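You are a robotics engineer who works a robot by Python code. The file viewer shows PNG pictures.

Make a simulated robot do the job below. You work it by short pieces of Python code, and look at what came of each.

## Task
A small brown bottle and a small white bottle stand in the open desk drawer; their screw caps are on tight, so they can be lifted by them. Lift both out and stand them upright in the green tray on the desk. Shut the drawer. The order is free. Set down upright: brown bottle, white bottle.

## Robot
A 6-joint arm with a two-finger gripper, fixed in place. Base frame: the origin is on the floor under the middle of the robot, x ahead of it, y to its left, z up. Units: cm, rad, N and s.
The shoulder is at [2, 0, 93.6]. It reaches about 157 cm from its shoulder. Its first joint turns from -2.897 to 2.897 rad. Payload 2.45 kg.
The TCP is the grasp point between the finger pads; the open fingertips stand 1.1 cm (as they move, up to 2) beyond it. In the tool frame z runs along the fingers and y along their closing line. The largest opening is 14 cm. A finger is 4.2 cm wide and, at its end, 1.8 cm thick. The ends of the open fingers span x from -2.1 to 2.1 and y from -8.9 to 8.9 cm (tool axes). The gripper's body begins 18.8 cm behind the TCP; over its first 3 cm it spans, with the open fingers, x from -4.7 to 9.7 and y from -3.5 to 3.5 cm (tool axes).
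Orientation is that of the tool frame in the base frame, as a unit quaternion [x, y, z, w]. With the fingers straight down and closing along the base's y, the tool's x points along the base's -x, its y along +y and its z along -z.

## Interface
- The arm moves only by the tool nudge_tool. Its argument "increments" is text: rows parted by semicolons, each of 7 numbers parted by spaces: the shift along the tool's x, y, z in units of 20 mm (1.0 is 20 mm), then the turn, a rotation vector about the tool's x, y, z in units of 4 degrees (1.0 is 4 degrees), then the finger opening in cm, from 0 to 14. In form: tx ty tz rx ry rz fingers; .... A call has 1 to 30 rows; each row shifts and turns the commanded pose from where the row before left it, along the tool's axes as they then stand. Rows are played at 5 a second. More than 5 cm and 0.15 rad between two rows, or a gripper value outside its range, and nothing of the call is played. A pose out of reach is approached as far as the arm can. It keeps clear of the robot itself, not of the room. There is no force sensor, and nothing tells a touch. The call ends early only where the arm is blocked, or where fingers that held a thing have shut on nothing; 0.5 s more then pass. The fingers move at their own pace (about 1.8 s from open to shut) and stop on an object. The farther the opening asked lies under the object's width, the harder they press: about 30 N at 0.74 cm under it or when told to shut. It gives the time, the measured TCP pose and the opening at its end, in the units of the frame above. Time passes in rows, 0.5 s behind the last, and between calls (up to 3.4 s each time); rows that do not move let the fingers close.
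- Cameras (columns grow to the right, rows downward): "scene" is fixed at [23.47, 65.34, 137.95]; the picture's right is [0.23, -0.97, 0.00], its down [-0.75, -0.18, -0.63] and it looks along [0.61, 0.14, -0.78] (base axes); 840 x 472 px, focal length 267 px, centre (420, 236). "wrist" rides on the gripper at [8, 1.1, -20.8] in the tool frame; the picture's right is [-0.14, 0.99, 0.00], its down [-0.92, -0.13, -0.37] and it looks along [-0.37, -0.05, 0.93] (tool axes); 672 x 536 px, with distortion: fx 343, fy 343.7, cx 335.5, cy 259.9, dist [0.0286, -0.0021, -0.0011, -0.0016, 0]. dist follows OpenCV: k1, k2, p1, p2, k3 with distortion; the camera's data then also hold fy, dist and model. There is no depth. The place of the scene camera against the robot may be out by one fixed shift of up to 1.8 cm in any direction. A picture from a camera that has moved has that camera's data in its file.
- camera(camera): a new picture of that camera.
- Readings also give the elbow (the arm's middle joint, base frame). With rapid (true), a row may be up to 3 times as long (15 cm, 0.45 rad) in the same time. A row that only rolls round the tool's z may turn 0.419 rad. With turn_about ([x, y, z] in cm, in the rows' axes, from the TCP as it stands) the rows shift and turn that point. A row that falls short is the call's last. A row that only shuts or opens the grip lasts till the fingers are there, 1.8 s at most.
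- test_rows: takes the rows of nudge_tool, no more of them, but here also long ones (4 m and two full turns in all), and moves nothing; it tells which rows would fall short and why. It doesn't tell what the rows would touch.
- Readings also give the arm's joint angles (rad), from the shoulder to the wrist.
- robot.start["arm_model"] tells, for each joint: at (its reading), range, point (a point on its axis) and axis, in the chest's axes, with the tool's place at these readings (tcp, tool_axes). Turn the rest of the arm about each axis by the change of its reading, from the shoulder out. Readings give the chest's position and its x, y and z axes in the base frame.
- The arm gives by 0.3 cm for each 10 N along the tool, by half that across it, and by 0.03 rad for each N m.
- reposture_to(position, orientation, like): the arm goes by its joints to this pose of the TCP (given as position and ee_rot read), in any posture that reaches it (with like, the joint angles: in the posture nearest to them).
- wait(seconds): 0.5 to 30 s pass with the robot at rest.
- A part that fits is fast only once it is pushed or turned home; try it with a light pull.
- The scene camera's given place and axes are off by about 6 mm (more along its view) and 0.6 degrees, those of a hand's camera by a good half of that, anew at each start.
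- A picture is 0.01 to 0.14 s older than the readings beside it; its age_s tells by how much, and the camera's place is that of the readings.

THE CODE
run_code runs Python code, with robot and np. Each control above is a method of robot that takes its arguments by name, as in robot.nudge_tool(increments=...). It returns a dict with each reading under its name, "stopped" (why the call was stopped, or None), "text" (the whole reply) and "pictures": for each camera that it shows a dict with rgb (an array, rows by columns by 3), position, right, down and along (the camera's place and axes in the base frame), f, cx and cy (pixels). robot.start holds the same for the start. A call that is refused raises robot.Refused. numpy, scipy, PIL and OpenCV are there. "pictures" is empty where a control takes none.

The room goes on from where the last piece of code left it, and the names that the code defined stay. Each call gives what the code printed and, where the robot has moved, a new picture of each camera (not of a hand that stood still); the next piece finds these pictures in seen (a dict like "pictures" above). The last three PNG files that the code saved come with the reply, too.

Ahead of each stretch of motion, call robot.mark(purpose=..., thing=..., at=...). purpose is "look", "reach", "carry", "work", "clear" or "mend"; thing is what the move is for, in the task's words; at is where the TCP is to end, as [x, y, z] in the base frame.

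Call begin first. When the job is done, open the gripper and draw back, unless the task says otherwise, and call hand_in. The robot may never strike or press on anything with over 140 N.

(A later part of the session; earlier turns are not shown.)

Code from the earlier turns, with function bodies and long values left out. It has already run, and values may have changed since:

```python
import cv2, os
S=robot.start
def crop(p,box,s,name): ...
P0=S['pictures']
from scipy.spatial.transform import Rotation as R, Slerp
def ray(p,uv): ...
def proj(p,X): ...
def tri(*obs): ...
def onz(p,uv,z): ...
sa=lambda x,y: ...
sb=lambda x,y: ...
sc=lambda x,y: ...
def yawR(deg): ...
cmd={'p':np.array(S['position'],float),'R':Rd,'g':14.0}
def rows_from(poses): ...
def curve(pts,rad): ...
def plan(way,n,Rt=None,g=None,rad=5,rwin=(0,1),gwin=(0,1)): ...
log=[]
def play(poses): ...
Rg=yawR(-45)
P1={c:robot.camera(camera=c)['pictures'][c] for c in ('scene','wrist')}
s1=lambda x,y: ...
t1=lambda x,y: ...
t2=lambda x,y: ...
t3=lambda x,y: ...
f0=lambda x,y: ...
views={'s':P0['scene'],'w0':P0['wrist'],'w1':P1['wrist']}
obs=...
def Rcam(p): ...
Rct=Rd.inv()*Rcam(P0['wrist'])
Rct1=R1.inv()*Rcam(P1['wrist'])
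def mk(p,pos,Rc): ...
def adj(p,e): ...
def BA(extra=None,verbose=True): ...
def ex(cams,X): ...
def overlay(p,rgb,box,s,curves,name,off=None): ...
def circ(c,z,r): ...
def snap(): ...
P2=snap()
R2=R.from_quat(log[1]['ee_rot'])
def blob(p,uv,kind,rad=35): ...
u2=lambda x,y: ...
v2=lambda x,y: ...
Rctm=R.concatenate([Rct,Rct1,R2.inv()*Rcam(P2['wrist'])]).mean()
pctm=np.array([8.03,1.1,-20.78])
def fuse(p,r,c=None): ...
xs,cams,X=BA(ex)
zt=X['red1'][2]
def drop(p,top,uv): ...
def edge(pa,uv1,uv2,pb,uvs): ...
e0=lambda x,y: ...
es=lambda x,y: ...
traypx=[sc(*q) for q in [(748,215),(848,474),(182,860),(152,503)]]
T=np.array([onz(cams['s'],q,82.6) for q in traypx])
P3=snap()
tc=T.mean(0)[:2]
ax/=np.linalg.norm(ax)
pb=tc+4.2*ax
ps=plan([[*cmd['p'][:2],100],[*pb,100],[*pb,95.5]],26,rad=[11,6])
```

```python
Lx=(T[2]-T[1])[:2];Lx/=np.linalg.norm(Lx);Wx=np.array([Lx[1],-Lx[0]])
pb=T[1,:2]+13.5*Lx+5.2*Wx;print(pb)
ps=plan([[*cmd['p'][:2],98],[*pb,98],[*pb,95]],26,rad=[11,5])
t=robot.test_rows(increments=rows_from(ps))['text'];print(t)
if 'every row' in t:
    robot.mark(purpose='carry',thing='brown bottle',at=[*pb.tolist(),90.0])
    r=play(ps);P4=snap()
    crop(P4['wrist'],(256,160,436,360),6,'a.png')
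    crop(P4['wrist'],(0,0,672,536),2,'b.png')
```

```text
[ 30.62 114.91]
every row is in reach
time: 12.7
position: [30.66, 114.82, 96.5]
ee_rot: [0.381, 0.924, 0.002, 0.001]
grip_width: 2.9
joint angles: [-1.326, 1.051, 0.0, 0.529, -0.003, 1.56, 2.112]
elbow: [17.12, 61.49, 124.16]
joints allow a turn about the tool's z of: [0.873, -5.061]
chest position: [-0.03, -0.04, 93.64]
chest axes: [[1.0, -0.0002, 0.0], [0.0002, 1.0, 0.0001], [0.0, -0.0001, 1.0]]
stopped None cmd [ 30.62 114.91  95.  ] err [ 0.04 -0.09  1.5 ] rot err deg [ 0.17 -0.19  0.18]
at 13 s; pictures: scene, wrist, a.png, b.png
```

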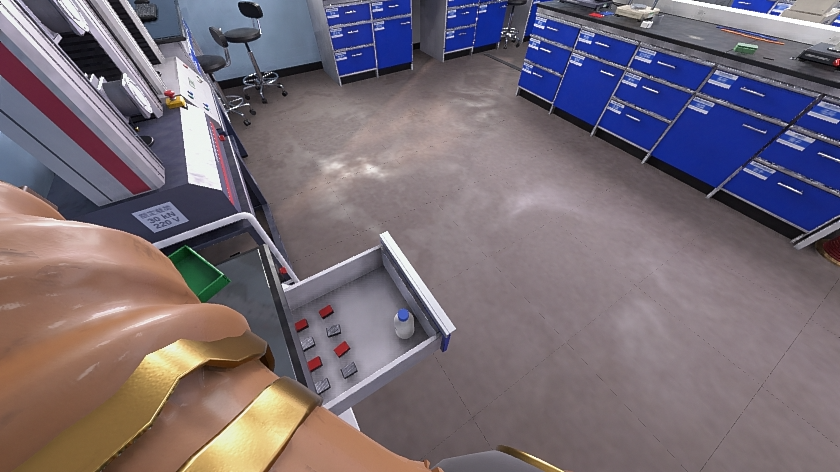

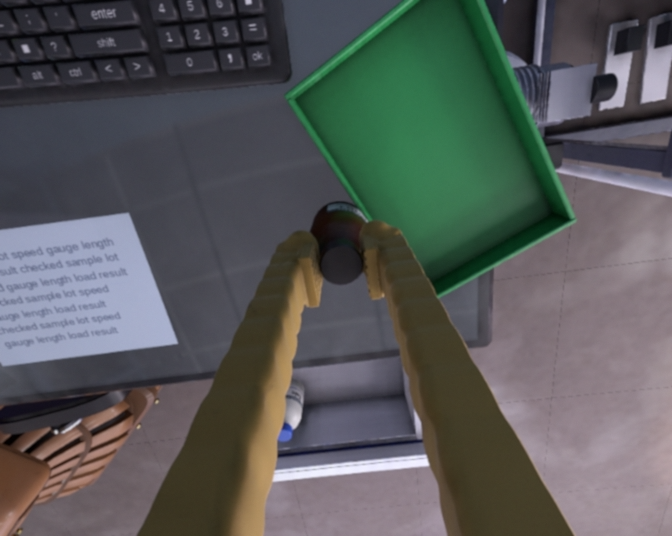

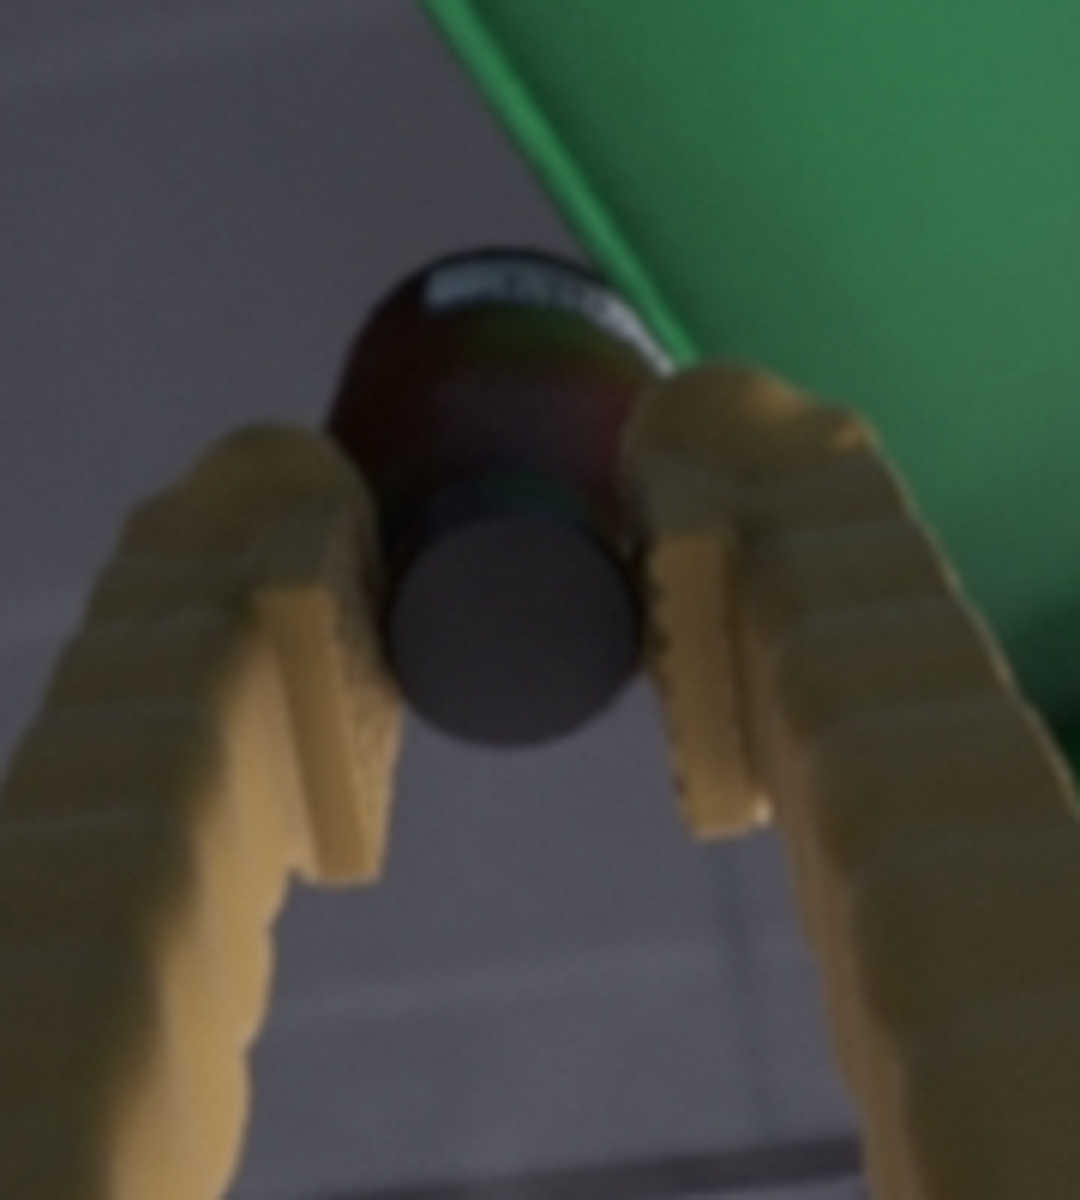

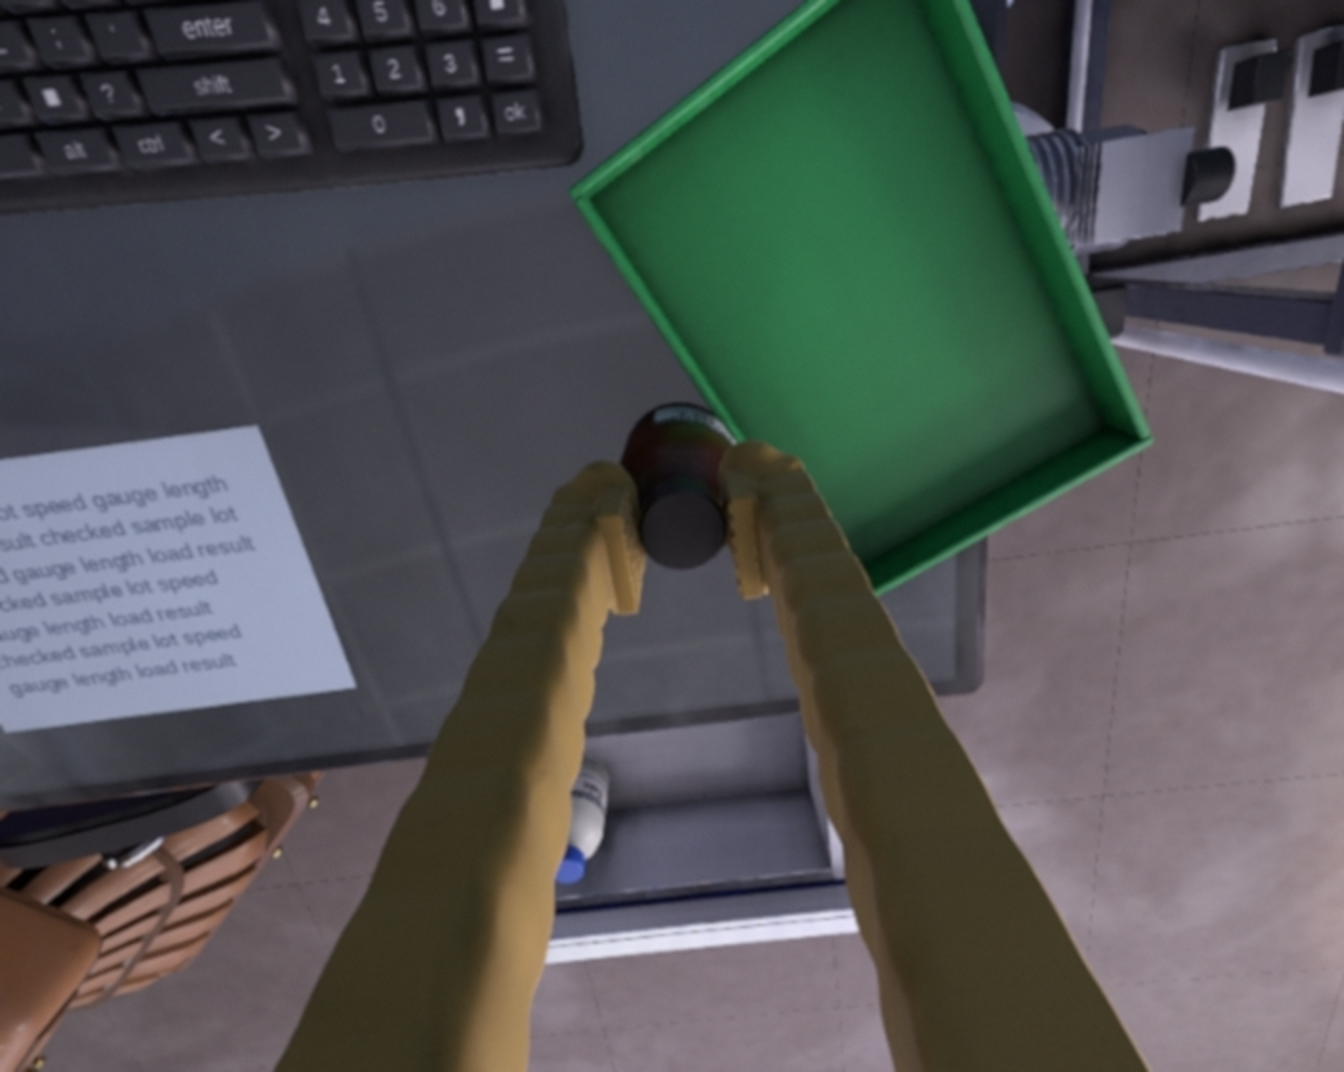

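```python
views['w4']=fuse(P4['wrist'],log[-1])
w4=adj(views['w4'],xs[6:12])
b4=lambda x,y:(x/2-.5,y/2-.5)
print('paper corner',tri((cams['s'],sc(867,851)),(w4,b4(356,686))))
print('paper corner2',tri((cams['s'],(175,446.5)),(w4,b4(258,425))))
print('desk corner',tri((cams['s'],es(280,95)),(w4,b4(982,692))))
crop(P4['scene'],(150,215,320,385),7,'a.png')
crop(P0['scene'],(0,330,300,472),5,'b.png')
crop(P4['wrist'],(400,150,600,370),5,'c.png')
```

```text
paper corner (array([25.15, 92.36, 84.81]), array([0.02, 0.02]))
paper corner2 (array([ 14.65, 102.94,  84.87]), array([0.01, 0.01]))
desk corner (array([ 53.21, 113.01,  84.9 ]), array([0.14, 0.14]))
at 13 s; pictures: a.png, b.png, c.png
```

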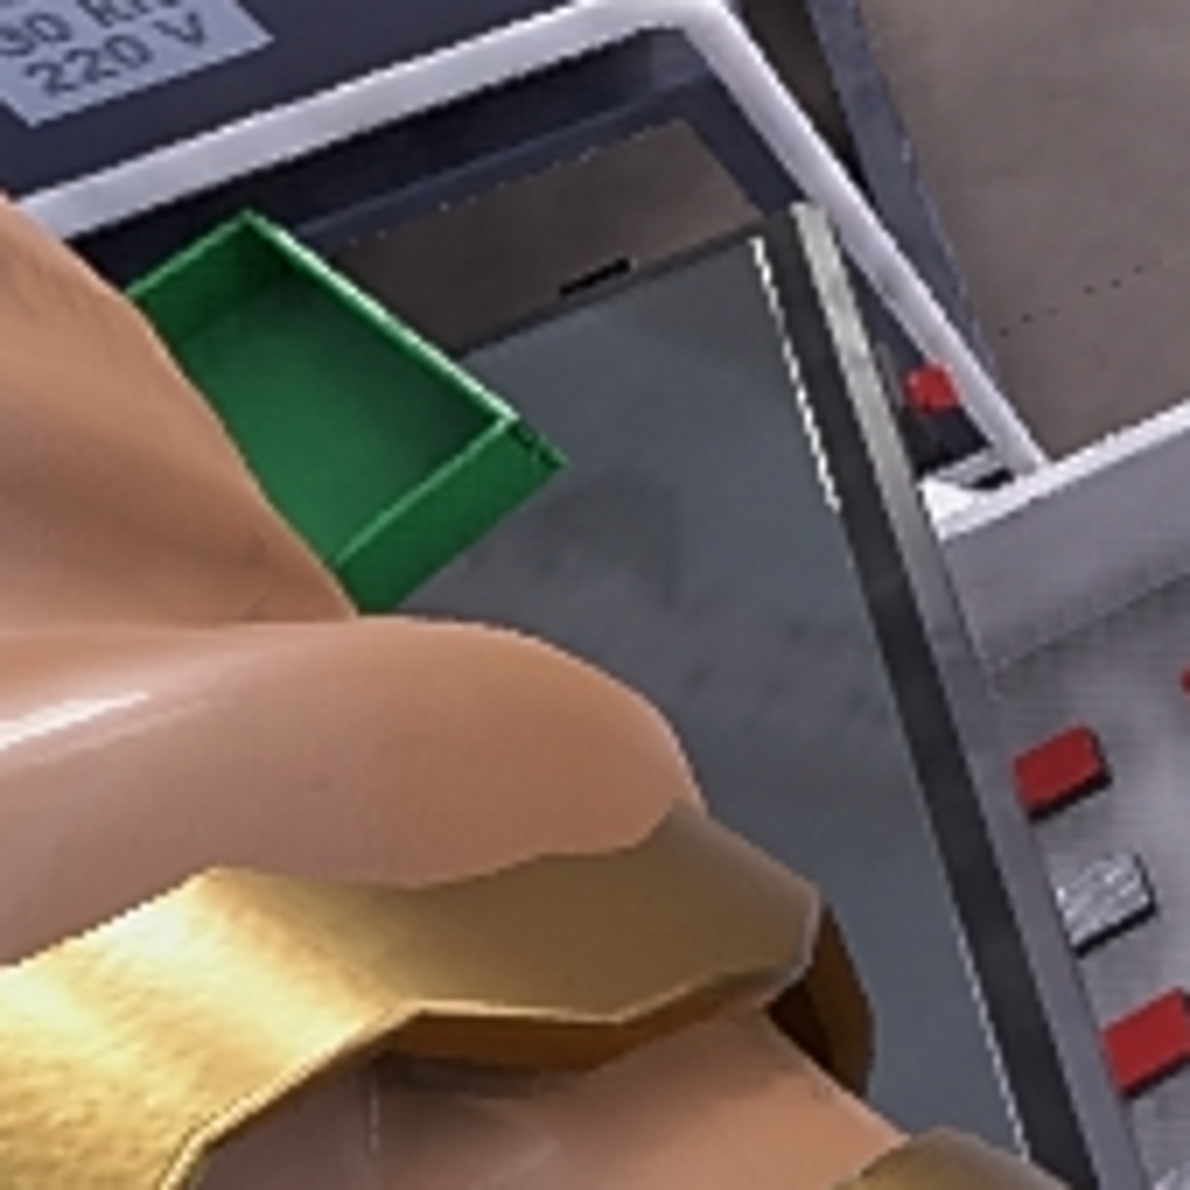

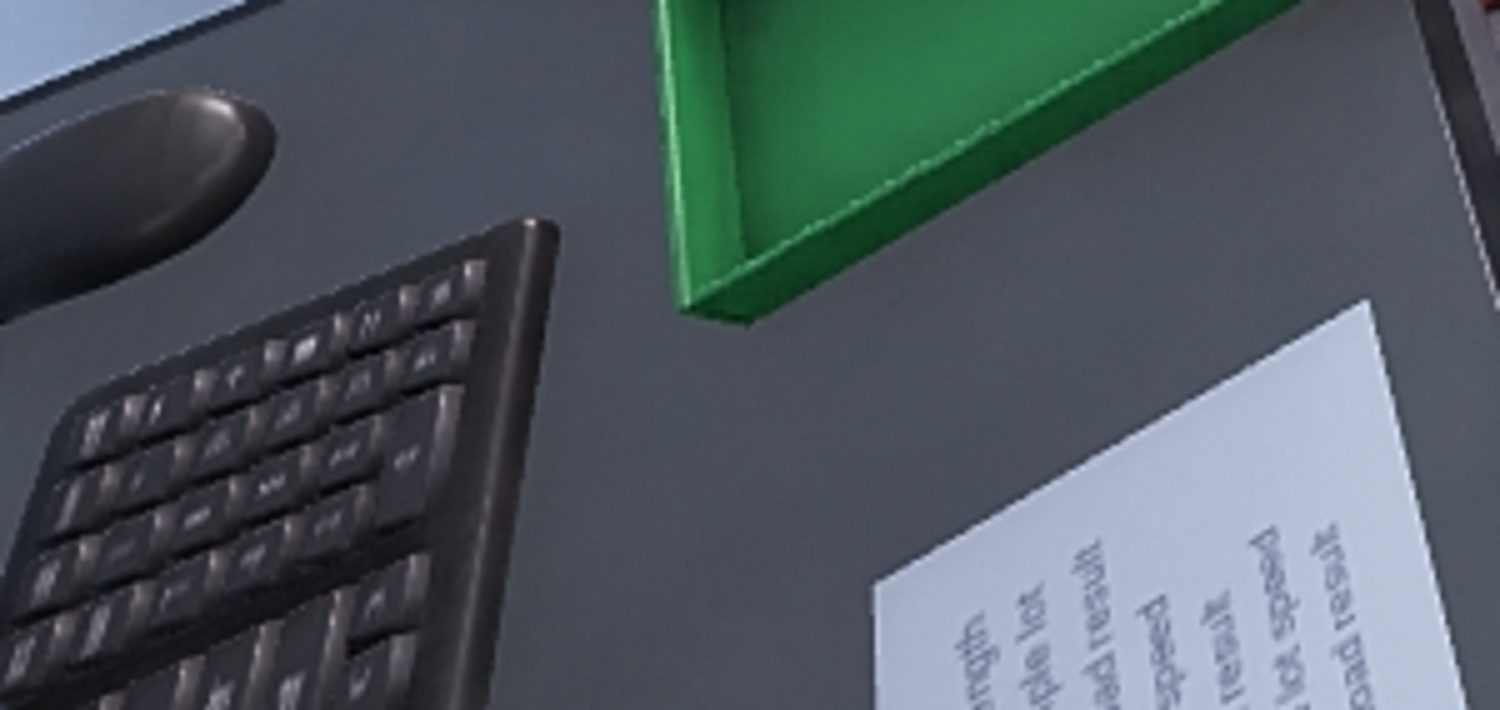

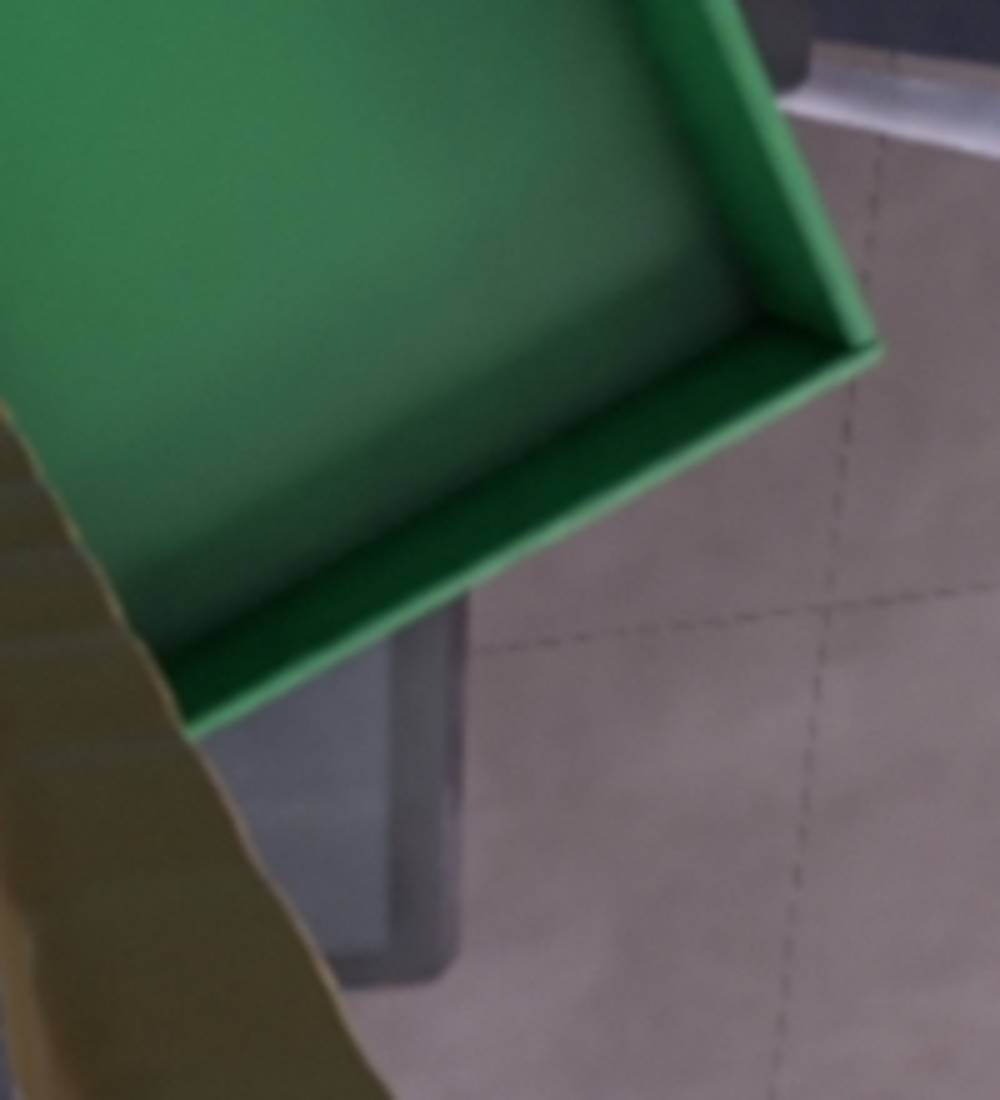

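```python
c4=lambda x,y:(400+x/5-.5,150+y/5-.5)
a4=lambda x,y:(150+x/7,215+y/7)
k0=lambda x,y:(x/5,330+y/5)
obs['paper1']={'s':k0(1367,298),'w4':b4(356,686)}
obs['paper2']={'s':k0(874,584),'w4':b4(258,425)}
obs['key_ok']={'s':k0(441,295),'w4':b4(515,112)}
obs['key_3']={'s':k0(371,322),'w4':b4(451,63)}
obs['key_0']={'s':k0(406,461),'w4':b4(379,124)}
del obs['key_ok'],obs['key_3']
obs['trayA']={'s':a4(246,210),'w4':c4(886,353)}
xs,cams,X=BA(ex)
w4=cams['w4']
ztop=X['trayA'][2]
print('now top corners: A',X['trayA'],'B',onz(cams['s'],a4(512,420),ztop),'C',onz(w4,b4(571,193),ztop))
Bt=onz(cams['s'],a4(512,420),ztop);print('B bottom',drop(cams['s'],Bt,a4(569,462)), onz(cams['s'],a4(569,462),84.8))
Ai=onz(w4,c4(852,345),ztop);print('A inner',Ai,drop(w4,Ai,c4(765,315)))
print('edge AB',edge(cams['s'],a4(250,210),a4(518,415),w4,[c4(886,353),c4(195,742)]))
print('edge BC',edge(cams['s'],a4(508,422),a4(332,568),w4,[b4(571,193),b4(735,443)]))
T0=np.array([onz(cams['s'],q,ztop) for q in traypx]);print(T0,T0.mean(0),np.linalg.norm(T0-np.roll(T0,1,0),axis=1))
print(drop(cams['s'],T0[1],sc(883,501)),drop(cams['s'],T0[2],sc(250,873)))
print('desk side edge',onz(cams['s'],sc(815,122),84.8),onz(cams['s'],sc(0,450),84.8),onz(w4,c4(468,600),84.8))
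print('kbd corner',onz(w4,b4(582,160),86),'mouse tip',onz(cams['s'],k0(275,135),86))
print('wall thickness',np.linalg.norm(onz(w4,b4(571,193),ztop)-onz(w4,b4(587,197),ztop))/1.414)
```

```text
cost 16.717877538602263 scene [-0.42  0.32 -0.61 -0.18  0.12 -0.06] wrist [-0.2   0.01  0.02  0.07 -0.15  0.15] +- [0.05 0.18 0.21 0.15 0.14 0.11] fing [ 1.52  6.06 -3.7   2.52 -3.16]
browncap [40.4  80.28 73.51] +- [0.13 0.13 0.27] [0.36 0.41 0.13 0.11]
bluecap [48.21 75.78 73.47] +- [0.14 0.13 0.26] [0.18 0.61 0.31 0.17]
red1 [47.7  99.55 63.62] +- [0.15 0.17 0.34] [0.14 0.14 0.14 0.04]
red3 [38.99 90.74 63.62] +- [0.13 0.15 0.34] [0.31 0.2  0.02 0.15]
grey1 [43.09 95.02 63.65] +- [0.14 0.16 0.35] [0.27 0.05 0.21 0.19]
grey2 [34.63 86.84 63.95] +- [0.14 0.15 0.44] [0.04 0.26 0.17]
red2c [ 44.29 104.34  63.61] +- [0.14 0.19 0.34] [0.33 0.13 0.13]
fAo [72.17 87.42 74.91] +- [0.38 0.15 0.41] [0.08 0.02]
fAi [70.33 89.31 74.83] +- [0.16 0.15 0.25] [0.09 0.25 0.1 ]
fBo [47.06 62.28 74.84] +- [0.14 0.14 0.25] [0.17 0.17 0.05 0.12]
fBi [45.16 64.21 74.83] +- [0.14 0.14 0.25] [0.34 0.37 0.17]
paper1 [25.21 92.41 84.88] +- [0.15 0.18 0.27] [0.14 0.11]
paper2 [ 14.67 102.95  84.92] +- [0.16 0.18 0.27] [0.06 0.05]
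key_0 [ 14.25 117.81  87.37] +- [0.16 0.18 0.28] [0.14 0.09]
trayA [ 46.8  127.3   88.41] +- [0.18 0.19 0.27] [0.08 0.03]
now top corners: A [ 46.8  127.3   88.41] B [ 41.85 113.24  88.41] C [ 21.41 120.28  88.41]
B bottom [ 42.03 113.17  85.55] [ 42.31 113.85  84.8 ]
A inner [ 46.23 127.04  88.41] [ 46.25 126.97  85.98]
edge AB [[ 46.88 127.32  88.31]
 [ 42.57 114.71  88.38]]
edge BC [[ 21.31 120.26  87.75]
 [ 32.52 116.43  88.13]]
[[ 45.85 109.63  88.41]
 [ 36.25  98.52  88.41]
 [ 19.66 112.08  88.41]
 [ 29.14 123.6   88.41]] [ 32.72 110.96  88.41] [21.78 14.69 21.43 14.92]
[36.37 98.46 85.42] [ 19.7  112.08  85.63]
desk side edge [ 53.17 112.99  84.8 ] [ 30.  136.   84.8] [ 46.89 119.68  84.8 ]
kbd corner [ 20.76 121.47  86.  ] mouse tip [ 20.69 133.74  86.  ]
wall thickness 0.43231083139643156
at 13 s; pictures: none, as the robot has not moved
```

```python
park=np.array([27.2,96.7])
Rp=Rg*R.from_euler('y',5,degrees=True)
ps=plan([[*cmd['p'][:2],100],[*park,100],[*park,97.6]],16,Rp,rad=[3,3],rwin=(.2,.8))
t=robot.test_rows(increments=rows_from(ps))['text'];print(t)
if 'every row' in t:
    robot.mark(purpose='mend',thing='brown bottle',at=[*park.tolist(),96.3])
    r=play(ps);P5=snap()
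    crop(P5['wrist'],(256,160,436,360),6,'a.png')
```

```text
every row is in reach
time: 16.2
position: [27.12, 96.63, 97.61]
ee_rot: [0.382, 0.923, 0.017, -0.038]
grip_width: 2.9
joint angles: [-1.293, 0.648, 0.0, 1.325, 0.079, 1.129, 2.047]
elbow: [14.51, 44.17, 146.67]
joints allow a turn about the tool's z of: [0.873, -5.061]
chest position: [-0.03, -0.02, 93.64]
chest axes: [[1.0, -0.0002, 0.0], [0.0002, 1.0, -0.0002], [0.0, 0.0002, 1.0]]
stopped None cmd [27.2 96.7 97.6] err [-0.08 -0.07  0.01] rot err deg [-0.07 -0.26  0.03]
at 16 s; pictures: scene, wrist, a.png
```

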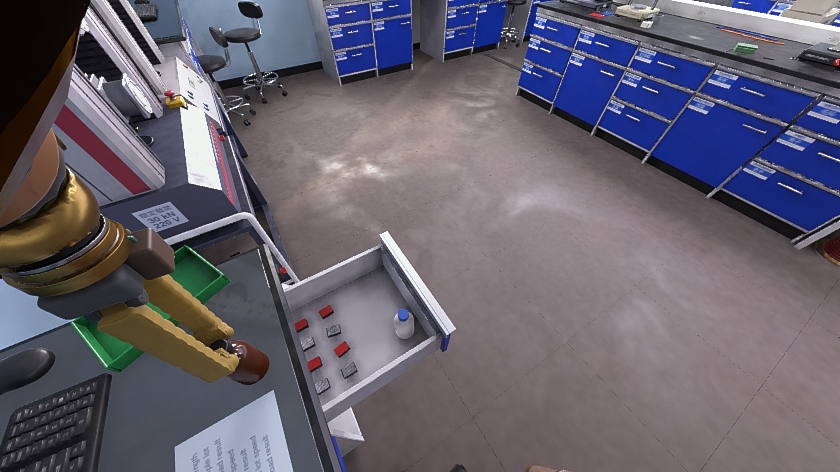

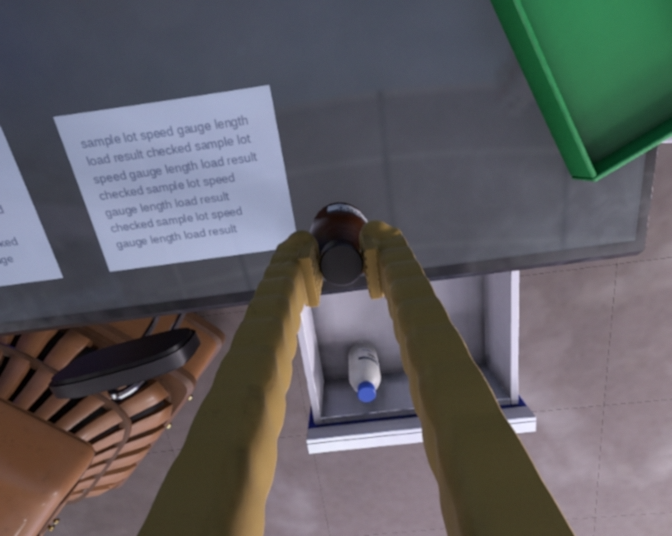

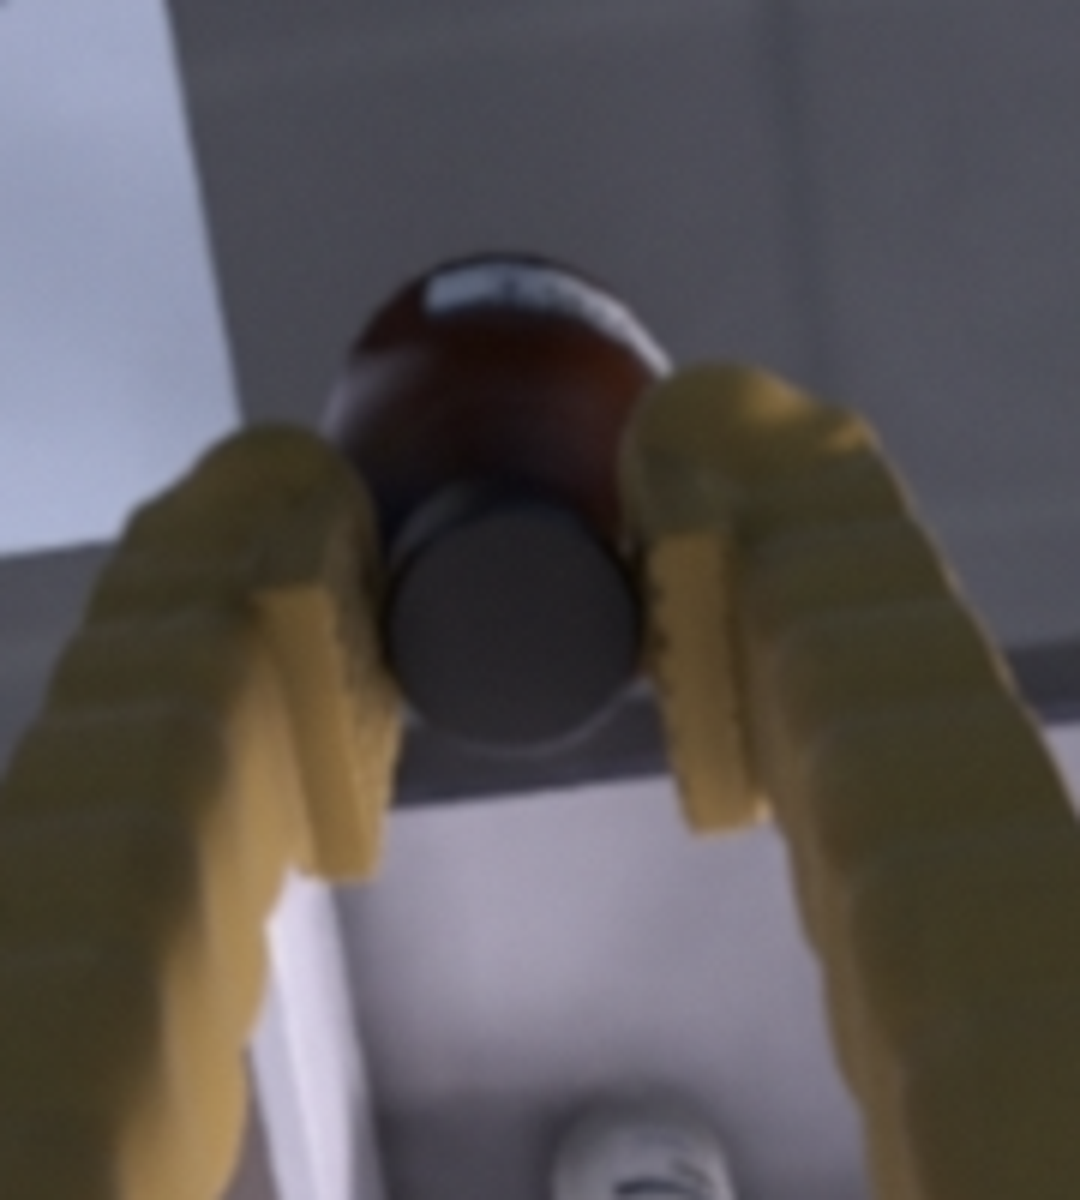

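```python
views['w5']=fuse(P5['wrist'],log[-1],cmd['p'])
c=np.array([27.2,96.62,98.15])
cv2_=[circ(c,c[2],1.4),circ(c,c[2]-1.4,1.4),circ(c,c[2]-4.4,2.65),circ(c,c[2]-11.4,2.65)]
overlay(cams['s'],P5['scene']['rgb'],(200,320,290,400),12,cv2_,'a.png')
crop(P5['wrist'],(472,0,672,200),5,'b.png')
crop(P5['scene'],(60,235,240,385),7,'c.png')
```

```text
at 16 s; pictures: a.png, b.png, c.png
```

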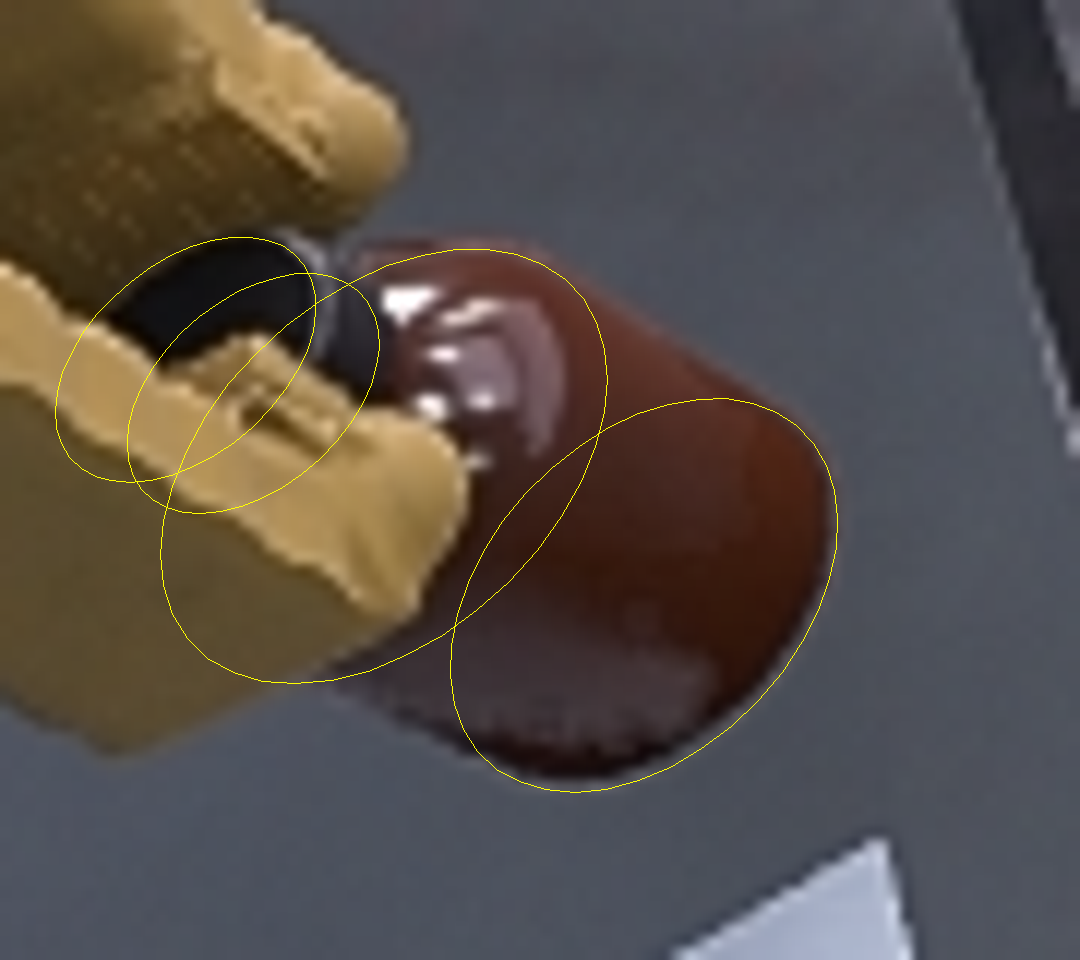

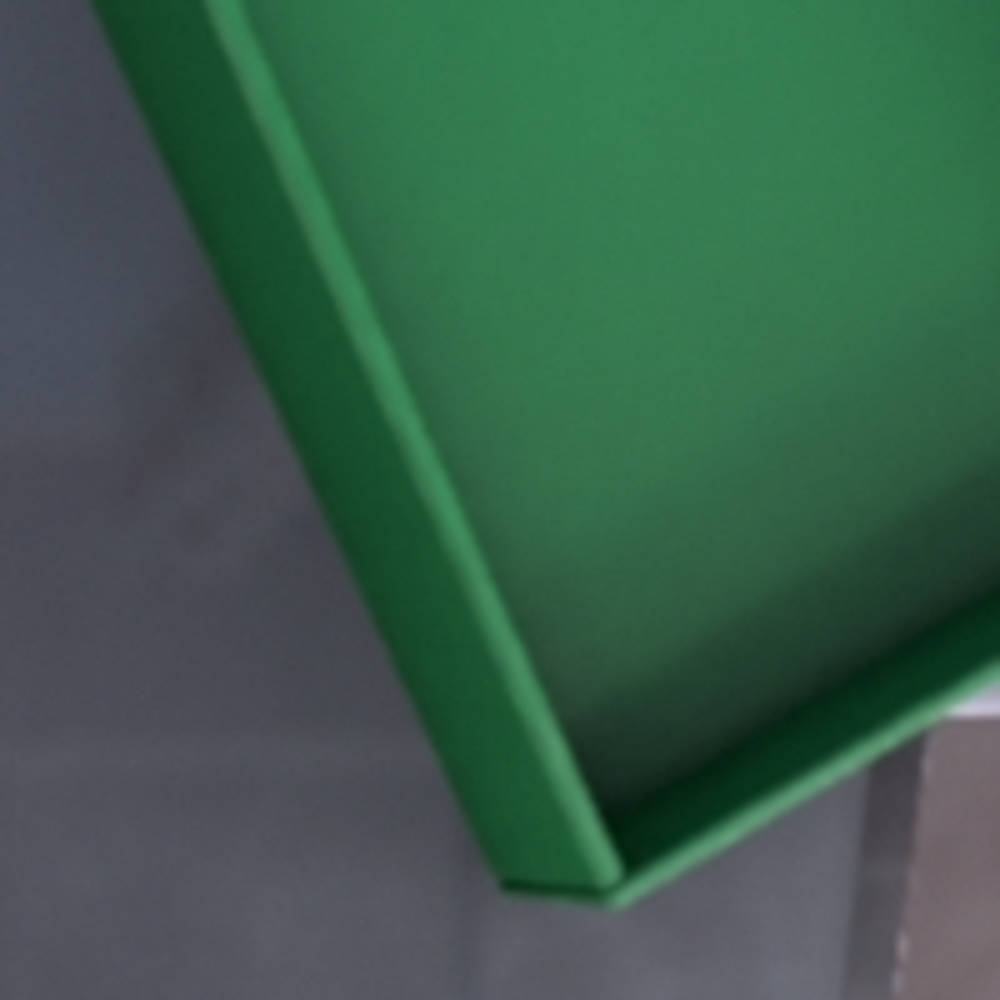

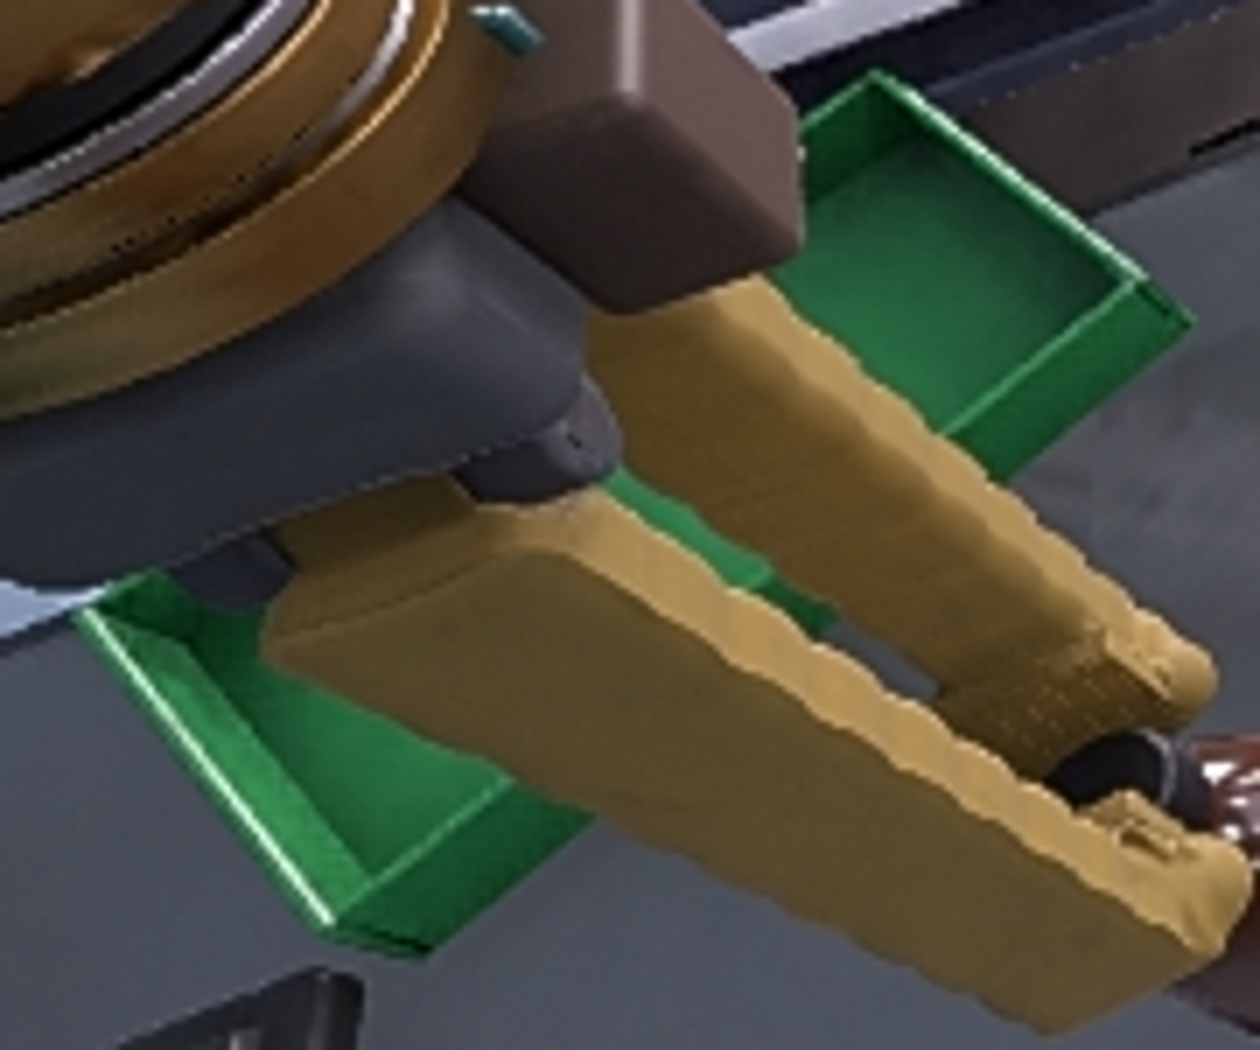

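```python
b5=lambda x,y:(472+x/5-.5,y/5-.5)
c5=lambda x,y:(60+x/7,235+y/7)
def sub(p,uv):
    g=cv2.cvtColor(p['rgb'],cv2.COLOR_RGB2GRAY)
    q=cv2.cornerSubPix(g,np.array([[uv]],np.float32),(6,6),(1,1),(3,40,.001))[0,0];return tuple(q.astype(float))
obs['paper2']['w5']=sub(P5['wrist'],(270,85))
obs['paper2']['w4']=sub(P4['wrist'],obs['paper2']['w4'])
obs['paper1']['w4']=sub(P4['wrist'],obs['paper1']['w4'])
obs['fBo']['w5']=sub(P5['wrist'],(309,453))
obs['fAo']['w5']=sub(P5['wrist'],(535,431))
obs['bluecap']['w5']=(366.5,394.7)
obs['trayB']={'s':a4(516,418),'w5':b5(617,909)}
obs['trayBb']={'s':a4(569,462),'w5':b5(502,895)}
obs['trayC']={'s':c5(323,936),'w4':b4(571,193)}
xs,cams,X=BA(ex)
robot.mark(purpose='mend',thing='brown bottle',at=[*park.tolist(),96.15])
r=play(plan([[*park,96.15]],4));P6=snap()
```

```text
cost 19.744054889253967 scene [-0.3   0.29 -0.5  -0.23  0.04 -0.04] wrist [-0.2  -0.03  0.04  0.03 -0.16  0.16] +- [0.05 0.18 0.21 0.13 0.13 0.11] fing [ 1.53  6.07 -3.63  2.53 -3.09]
browncap [40.41 80.27 73.45] +- [0.13 0.13 0.26] [0.46 0.42 0.14 0.1 ]
bluecap [48.22 75.78 73.41] +- [0.13 0.13 0.25] [0.22 0.68 0.24 0.15 0.33]
red1 [47.71 99.56 63.54] +- [0.14 0.17 0.33] [0.13 0.13 0.15 0.04]
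red3 [38.99 90.74 63.55] +- [0.13 0.15 0.33] [0.29 0.2  0.03 0.14]
grey1 [43.1  95.03 63.58] +- [0.13 0.16 0.34] [0.26 0.06 0.22 0.19]
grey2 [34.63 86.84 63.88] +- [0.14 0.15 0.44] [0.08 0.26 0.16]
red2c [ 44.3  104.35  63.54] +- [0.14 0.19 0.33] [0.32 0.13 0.13]
fAo [72.14 87.41 74.9 ] +- [0.26 0.14 0.32] [0.02 0.04 0.05]
fAi [70.34 89.31 74.79] +- [0.15 0.15 0.25] [0.13 0.25 0.09]
fBo [47.05 62.26 74.8 ] +- [0.14 0.14 0.25] [0.17 0.22 0.08 0.1  0.28]
fBi [45.16 64.21 74.79] +- [0.14 0.14 0.25] [0.29 0.37 0.18]
paper1 [25.26 92.32 84.95] +- [0.13 0.16 0.27] [0.07 0.05]
paper2 [ 14.67 102.83  84.96] +- [0.14 0.16 0.27] [0.32 0.27 0.17]
key_0 [ 14.27 117.74  87.39] +- [0.14 0.17 0.27] [0.03 0.02]
trayA [ 46.79 127.23  88.39] +- [0.16 0.18 0.26] [0.02 0.01]
trayB [ 41.98 113.06  88.53] +- [0.15 0.17 0.29] [0.36 0.11]
trayBb [ 42.   113.12  85.47] +- [0.15 0.17 0.3 ] [0.32 0.11]
trayC [ 21.38 120.21  88.31] +- [0.13 0.17 0.26] [0.27 0.15]
time: 17.5
position: [27.25, 96.71, 96.41]
ee_rot: [0.382, 0.923, 0.016, -0.039]
grip_width: 2.9
joint angles: [-1.292, 0.654, 0.0, 1.335, 0.084, 1.115, 2.042]
elbow: [14.85, 44.66, 146.12]
joints allow a turn about the tool's z of: [0.873, -5.061]
chest position: [-0.03, -0.03, 93.64]
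chest axes: [[1.0, -0.0002, 0.0], [0.0002, 1.0, -0.0001], [0.0, 0.0001, 1.0]]
stopped None cmd [27.2  96.7  96.15] err [0.05 0.01 0.26] rot err deg [-0.13 -0.11  0.03]
at 17 s; pictures: scene, wrist
```

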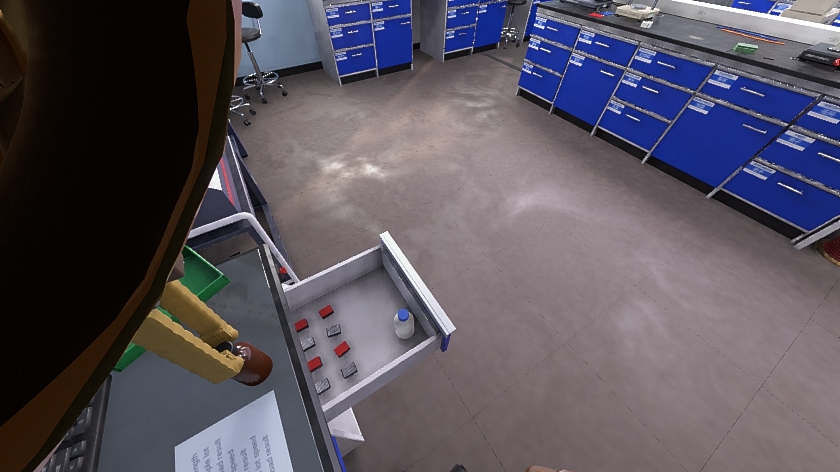

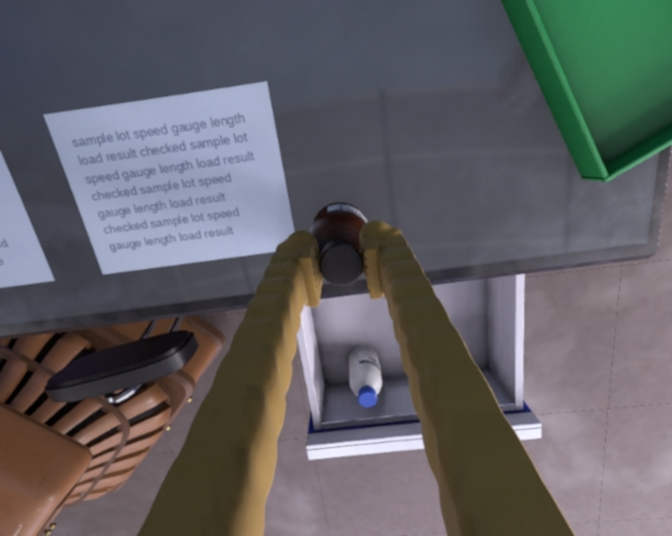

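```python
B,C,A=X['trayB'][:2],X['trayC'][:2],X['trayA'][:2]
L1=(C-B)/np.linalg.norm(C-B);W1=np.array([L1[1],-L1[0]])
yaw1=np.degrees(np.arctan2(L1[1],L1[0]))-180
T0=np.array([onz(cams['s'],sc(*q),88.42) for q in [(748,213),(853,473),(180,864),(149,503)]])
L0=(T0[2]-T0[1]+T0[3]-T0[0])[:2];L0/=np.linalg.norm(L0);W0=np.array([L0[1],-L0[0]]);yaw0=np.degrees(np.arctan2(L0[1],L0[0]))-180
g1=B+12.3*L1+.22*W1;g0=T0[1,:2]+12.3*L0+.22*W0
print(T0,T0.mean(0),yaw1,yaw0,g1,g0)
keep=dict(cmd);cmd['g']=5.2
ps=[(cmd['p'],cmd['R'],5.2)]+plan([[*park,103],[*g1,92.8],[*g1,88.55]],20,yawR(yaw1),rad=[3.5,2.5],rwin=(.2,.8))
cmd.update(keep)
print(robot.test_rows(increments=rows_from(ps))['text'])
for p,_,g in ps: print(p,round((p[:2]-g1)@W1,2),round(np.linalg.norm(p+[-2,0,32-93.6]),1))
```

```text
[[ 45.94 109.62  88.42]
 [ 36.34  98.28  88.42]
 [ 19.58 111.98  88.42]
 [ 29.13 123.65  88.42]] [ 32.75 110.88  88.42] -19.148359192633166 -39.560671698625555 [ 30.44 117.3 ] [ 27.   106.28]
every row is in reach
[27.2  96.7  96.15] -20.52 105.7
[27.2  96.7  96.35] -20.52 105.8
[27.2  96.7  96.93] -20.52 106.0
[27.2  96.7  97.88] -20.52 106.3
[27.2  96.7  99.18] -20.52 106.8
[ 27.22  96.85 100.79] -20.37 107.5
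[ 27.43  98.16 101.93] -19.07 109.1
[ 27.74 100.14 101.3 ] -17.1 110.8
[ 28.06 102.18 100.29] -15.06 112.3
[ 28.4  104.33  99.22] -12.92 114.0
[ 28.75 106.54  98.13] -10.72 115.8
[ 29.09 108.74  97.04] -8.53 117.5
[ 29.43 110.89  95.97] -6.38 119.3
[ 29.75 112.94  94.96] -4.35 121.0
[ 30.05 114.82  94.03] -2.47 122.6
[ 30.29 116.36  92.96] -0.94 123.8
[ 30.41 117.13  91.57] -0.17 124.2
[ 30.44 117.3   90.28] 0.0 124.1
[ 30.44 117.3   89.33] 0.0 123.8
[ 30.44 117.3   88.75] 0.0 123.7
[ 30.44 117.3   88.55] 0.0 123.7
at 17 s; pictures: scene, wrist
```

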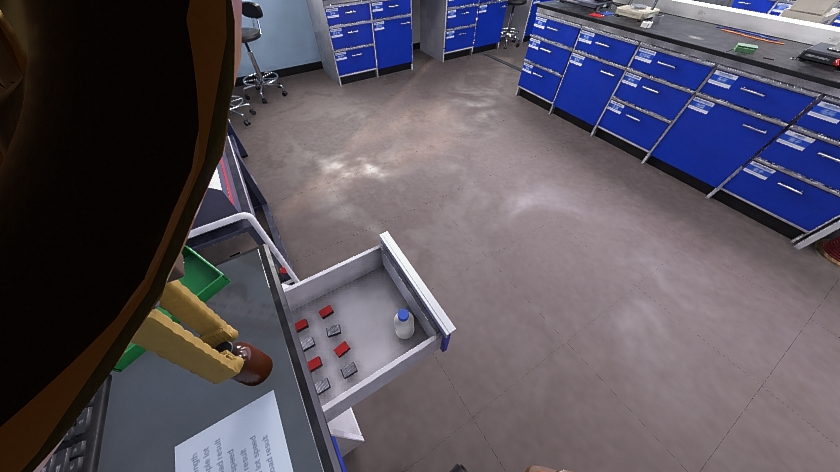

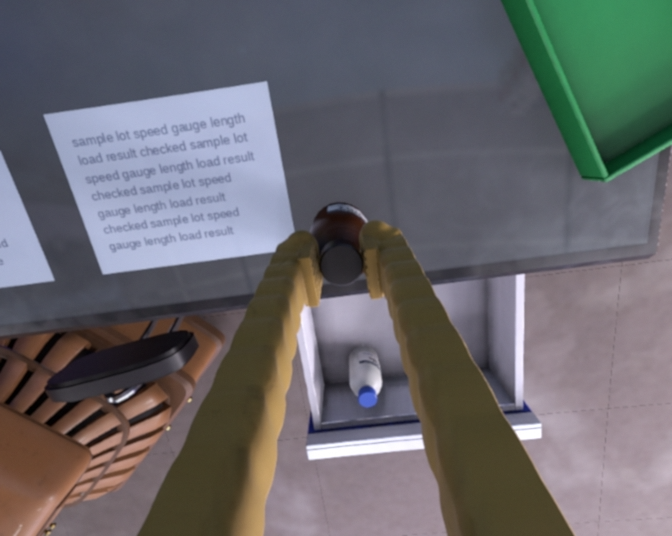

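```python
robot.mark(purpose='mend',thing='brown bottle',at=cmd['p'].tolist())
r=play([(cmd['p'],cmd['R'],5.2)])
assert r['grip_width']>4.6
P7=snap()
ps=plan([[*park,104.5],[*g1,92.8],[*g1,88.55]],20,yawR(yaw1),rad=[3.5,2.5],rwin=(.2,.8))
t=robot.test_rows(increments=rows_from(ps))['text'];print(t)
if 'every row' in t:
    robot.mark(purpose='mend',thing='green tray',at=[*g1.tolist(),88.55])
    r=play(ps);P8=snap()
    crop(P8['wrist'],(256,160,436,360),6,'a.png')
```

```text
time: 18.6
position: [27.19, 96.68, 96.08]
ee_rot: [0.382, 0.923, 0.016, -0.039]
grip_width: 5.26
joint angles: [-1.292, 0.654, 0.0, 1.337, 0.082, 1.11, 2.042]
elbow: [15.02, 44.86, 146.14]
joints allow a turn about the tool's z of: [0.873, -5.061]
chest position: [-0.03, -0.02, 93.64]
chest axes: [[1.0, -0.0002, 0.0], [0.0002, 1.0, -0.0002], [0.0, 0.0002, 1.0]]
stopped None cmd [27.2  96.7  96.15] err [-0.01 -0.02 -0.07] rot err deg [-0.13 -0.11  0.03]
every row is in reach
time: 23.0
position: [30.35, 117.23, 88.61]
ee_rot: [0.167, 0.986, 0.001, -0.001]
grip_width: 5.26
joint angles: [-1.333, 1.133, 0.0, 0.496, 0.002, 1.511, 1.669]
elbow: [17.33, 63.62, 118.9]
joints allow a turn about the tool's z of: [1.222, -4.538]
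chest position: [-0.03, -0.02, 93.64]
chest axes: [[1.0, -0.0002, 0.0], [0.0002, 1.0, -0.0002], [0.0, 0.0002, 1.0]]
stopped None cmd [ 30.44 117.3   88.55] err [-0.09 -0.07  0.06] rot err deg [ 0.13  0.09 -0.08]
at 23 s; pictures: scene, wrist, a.png
```

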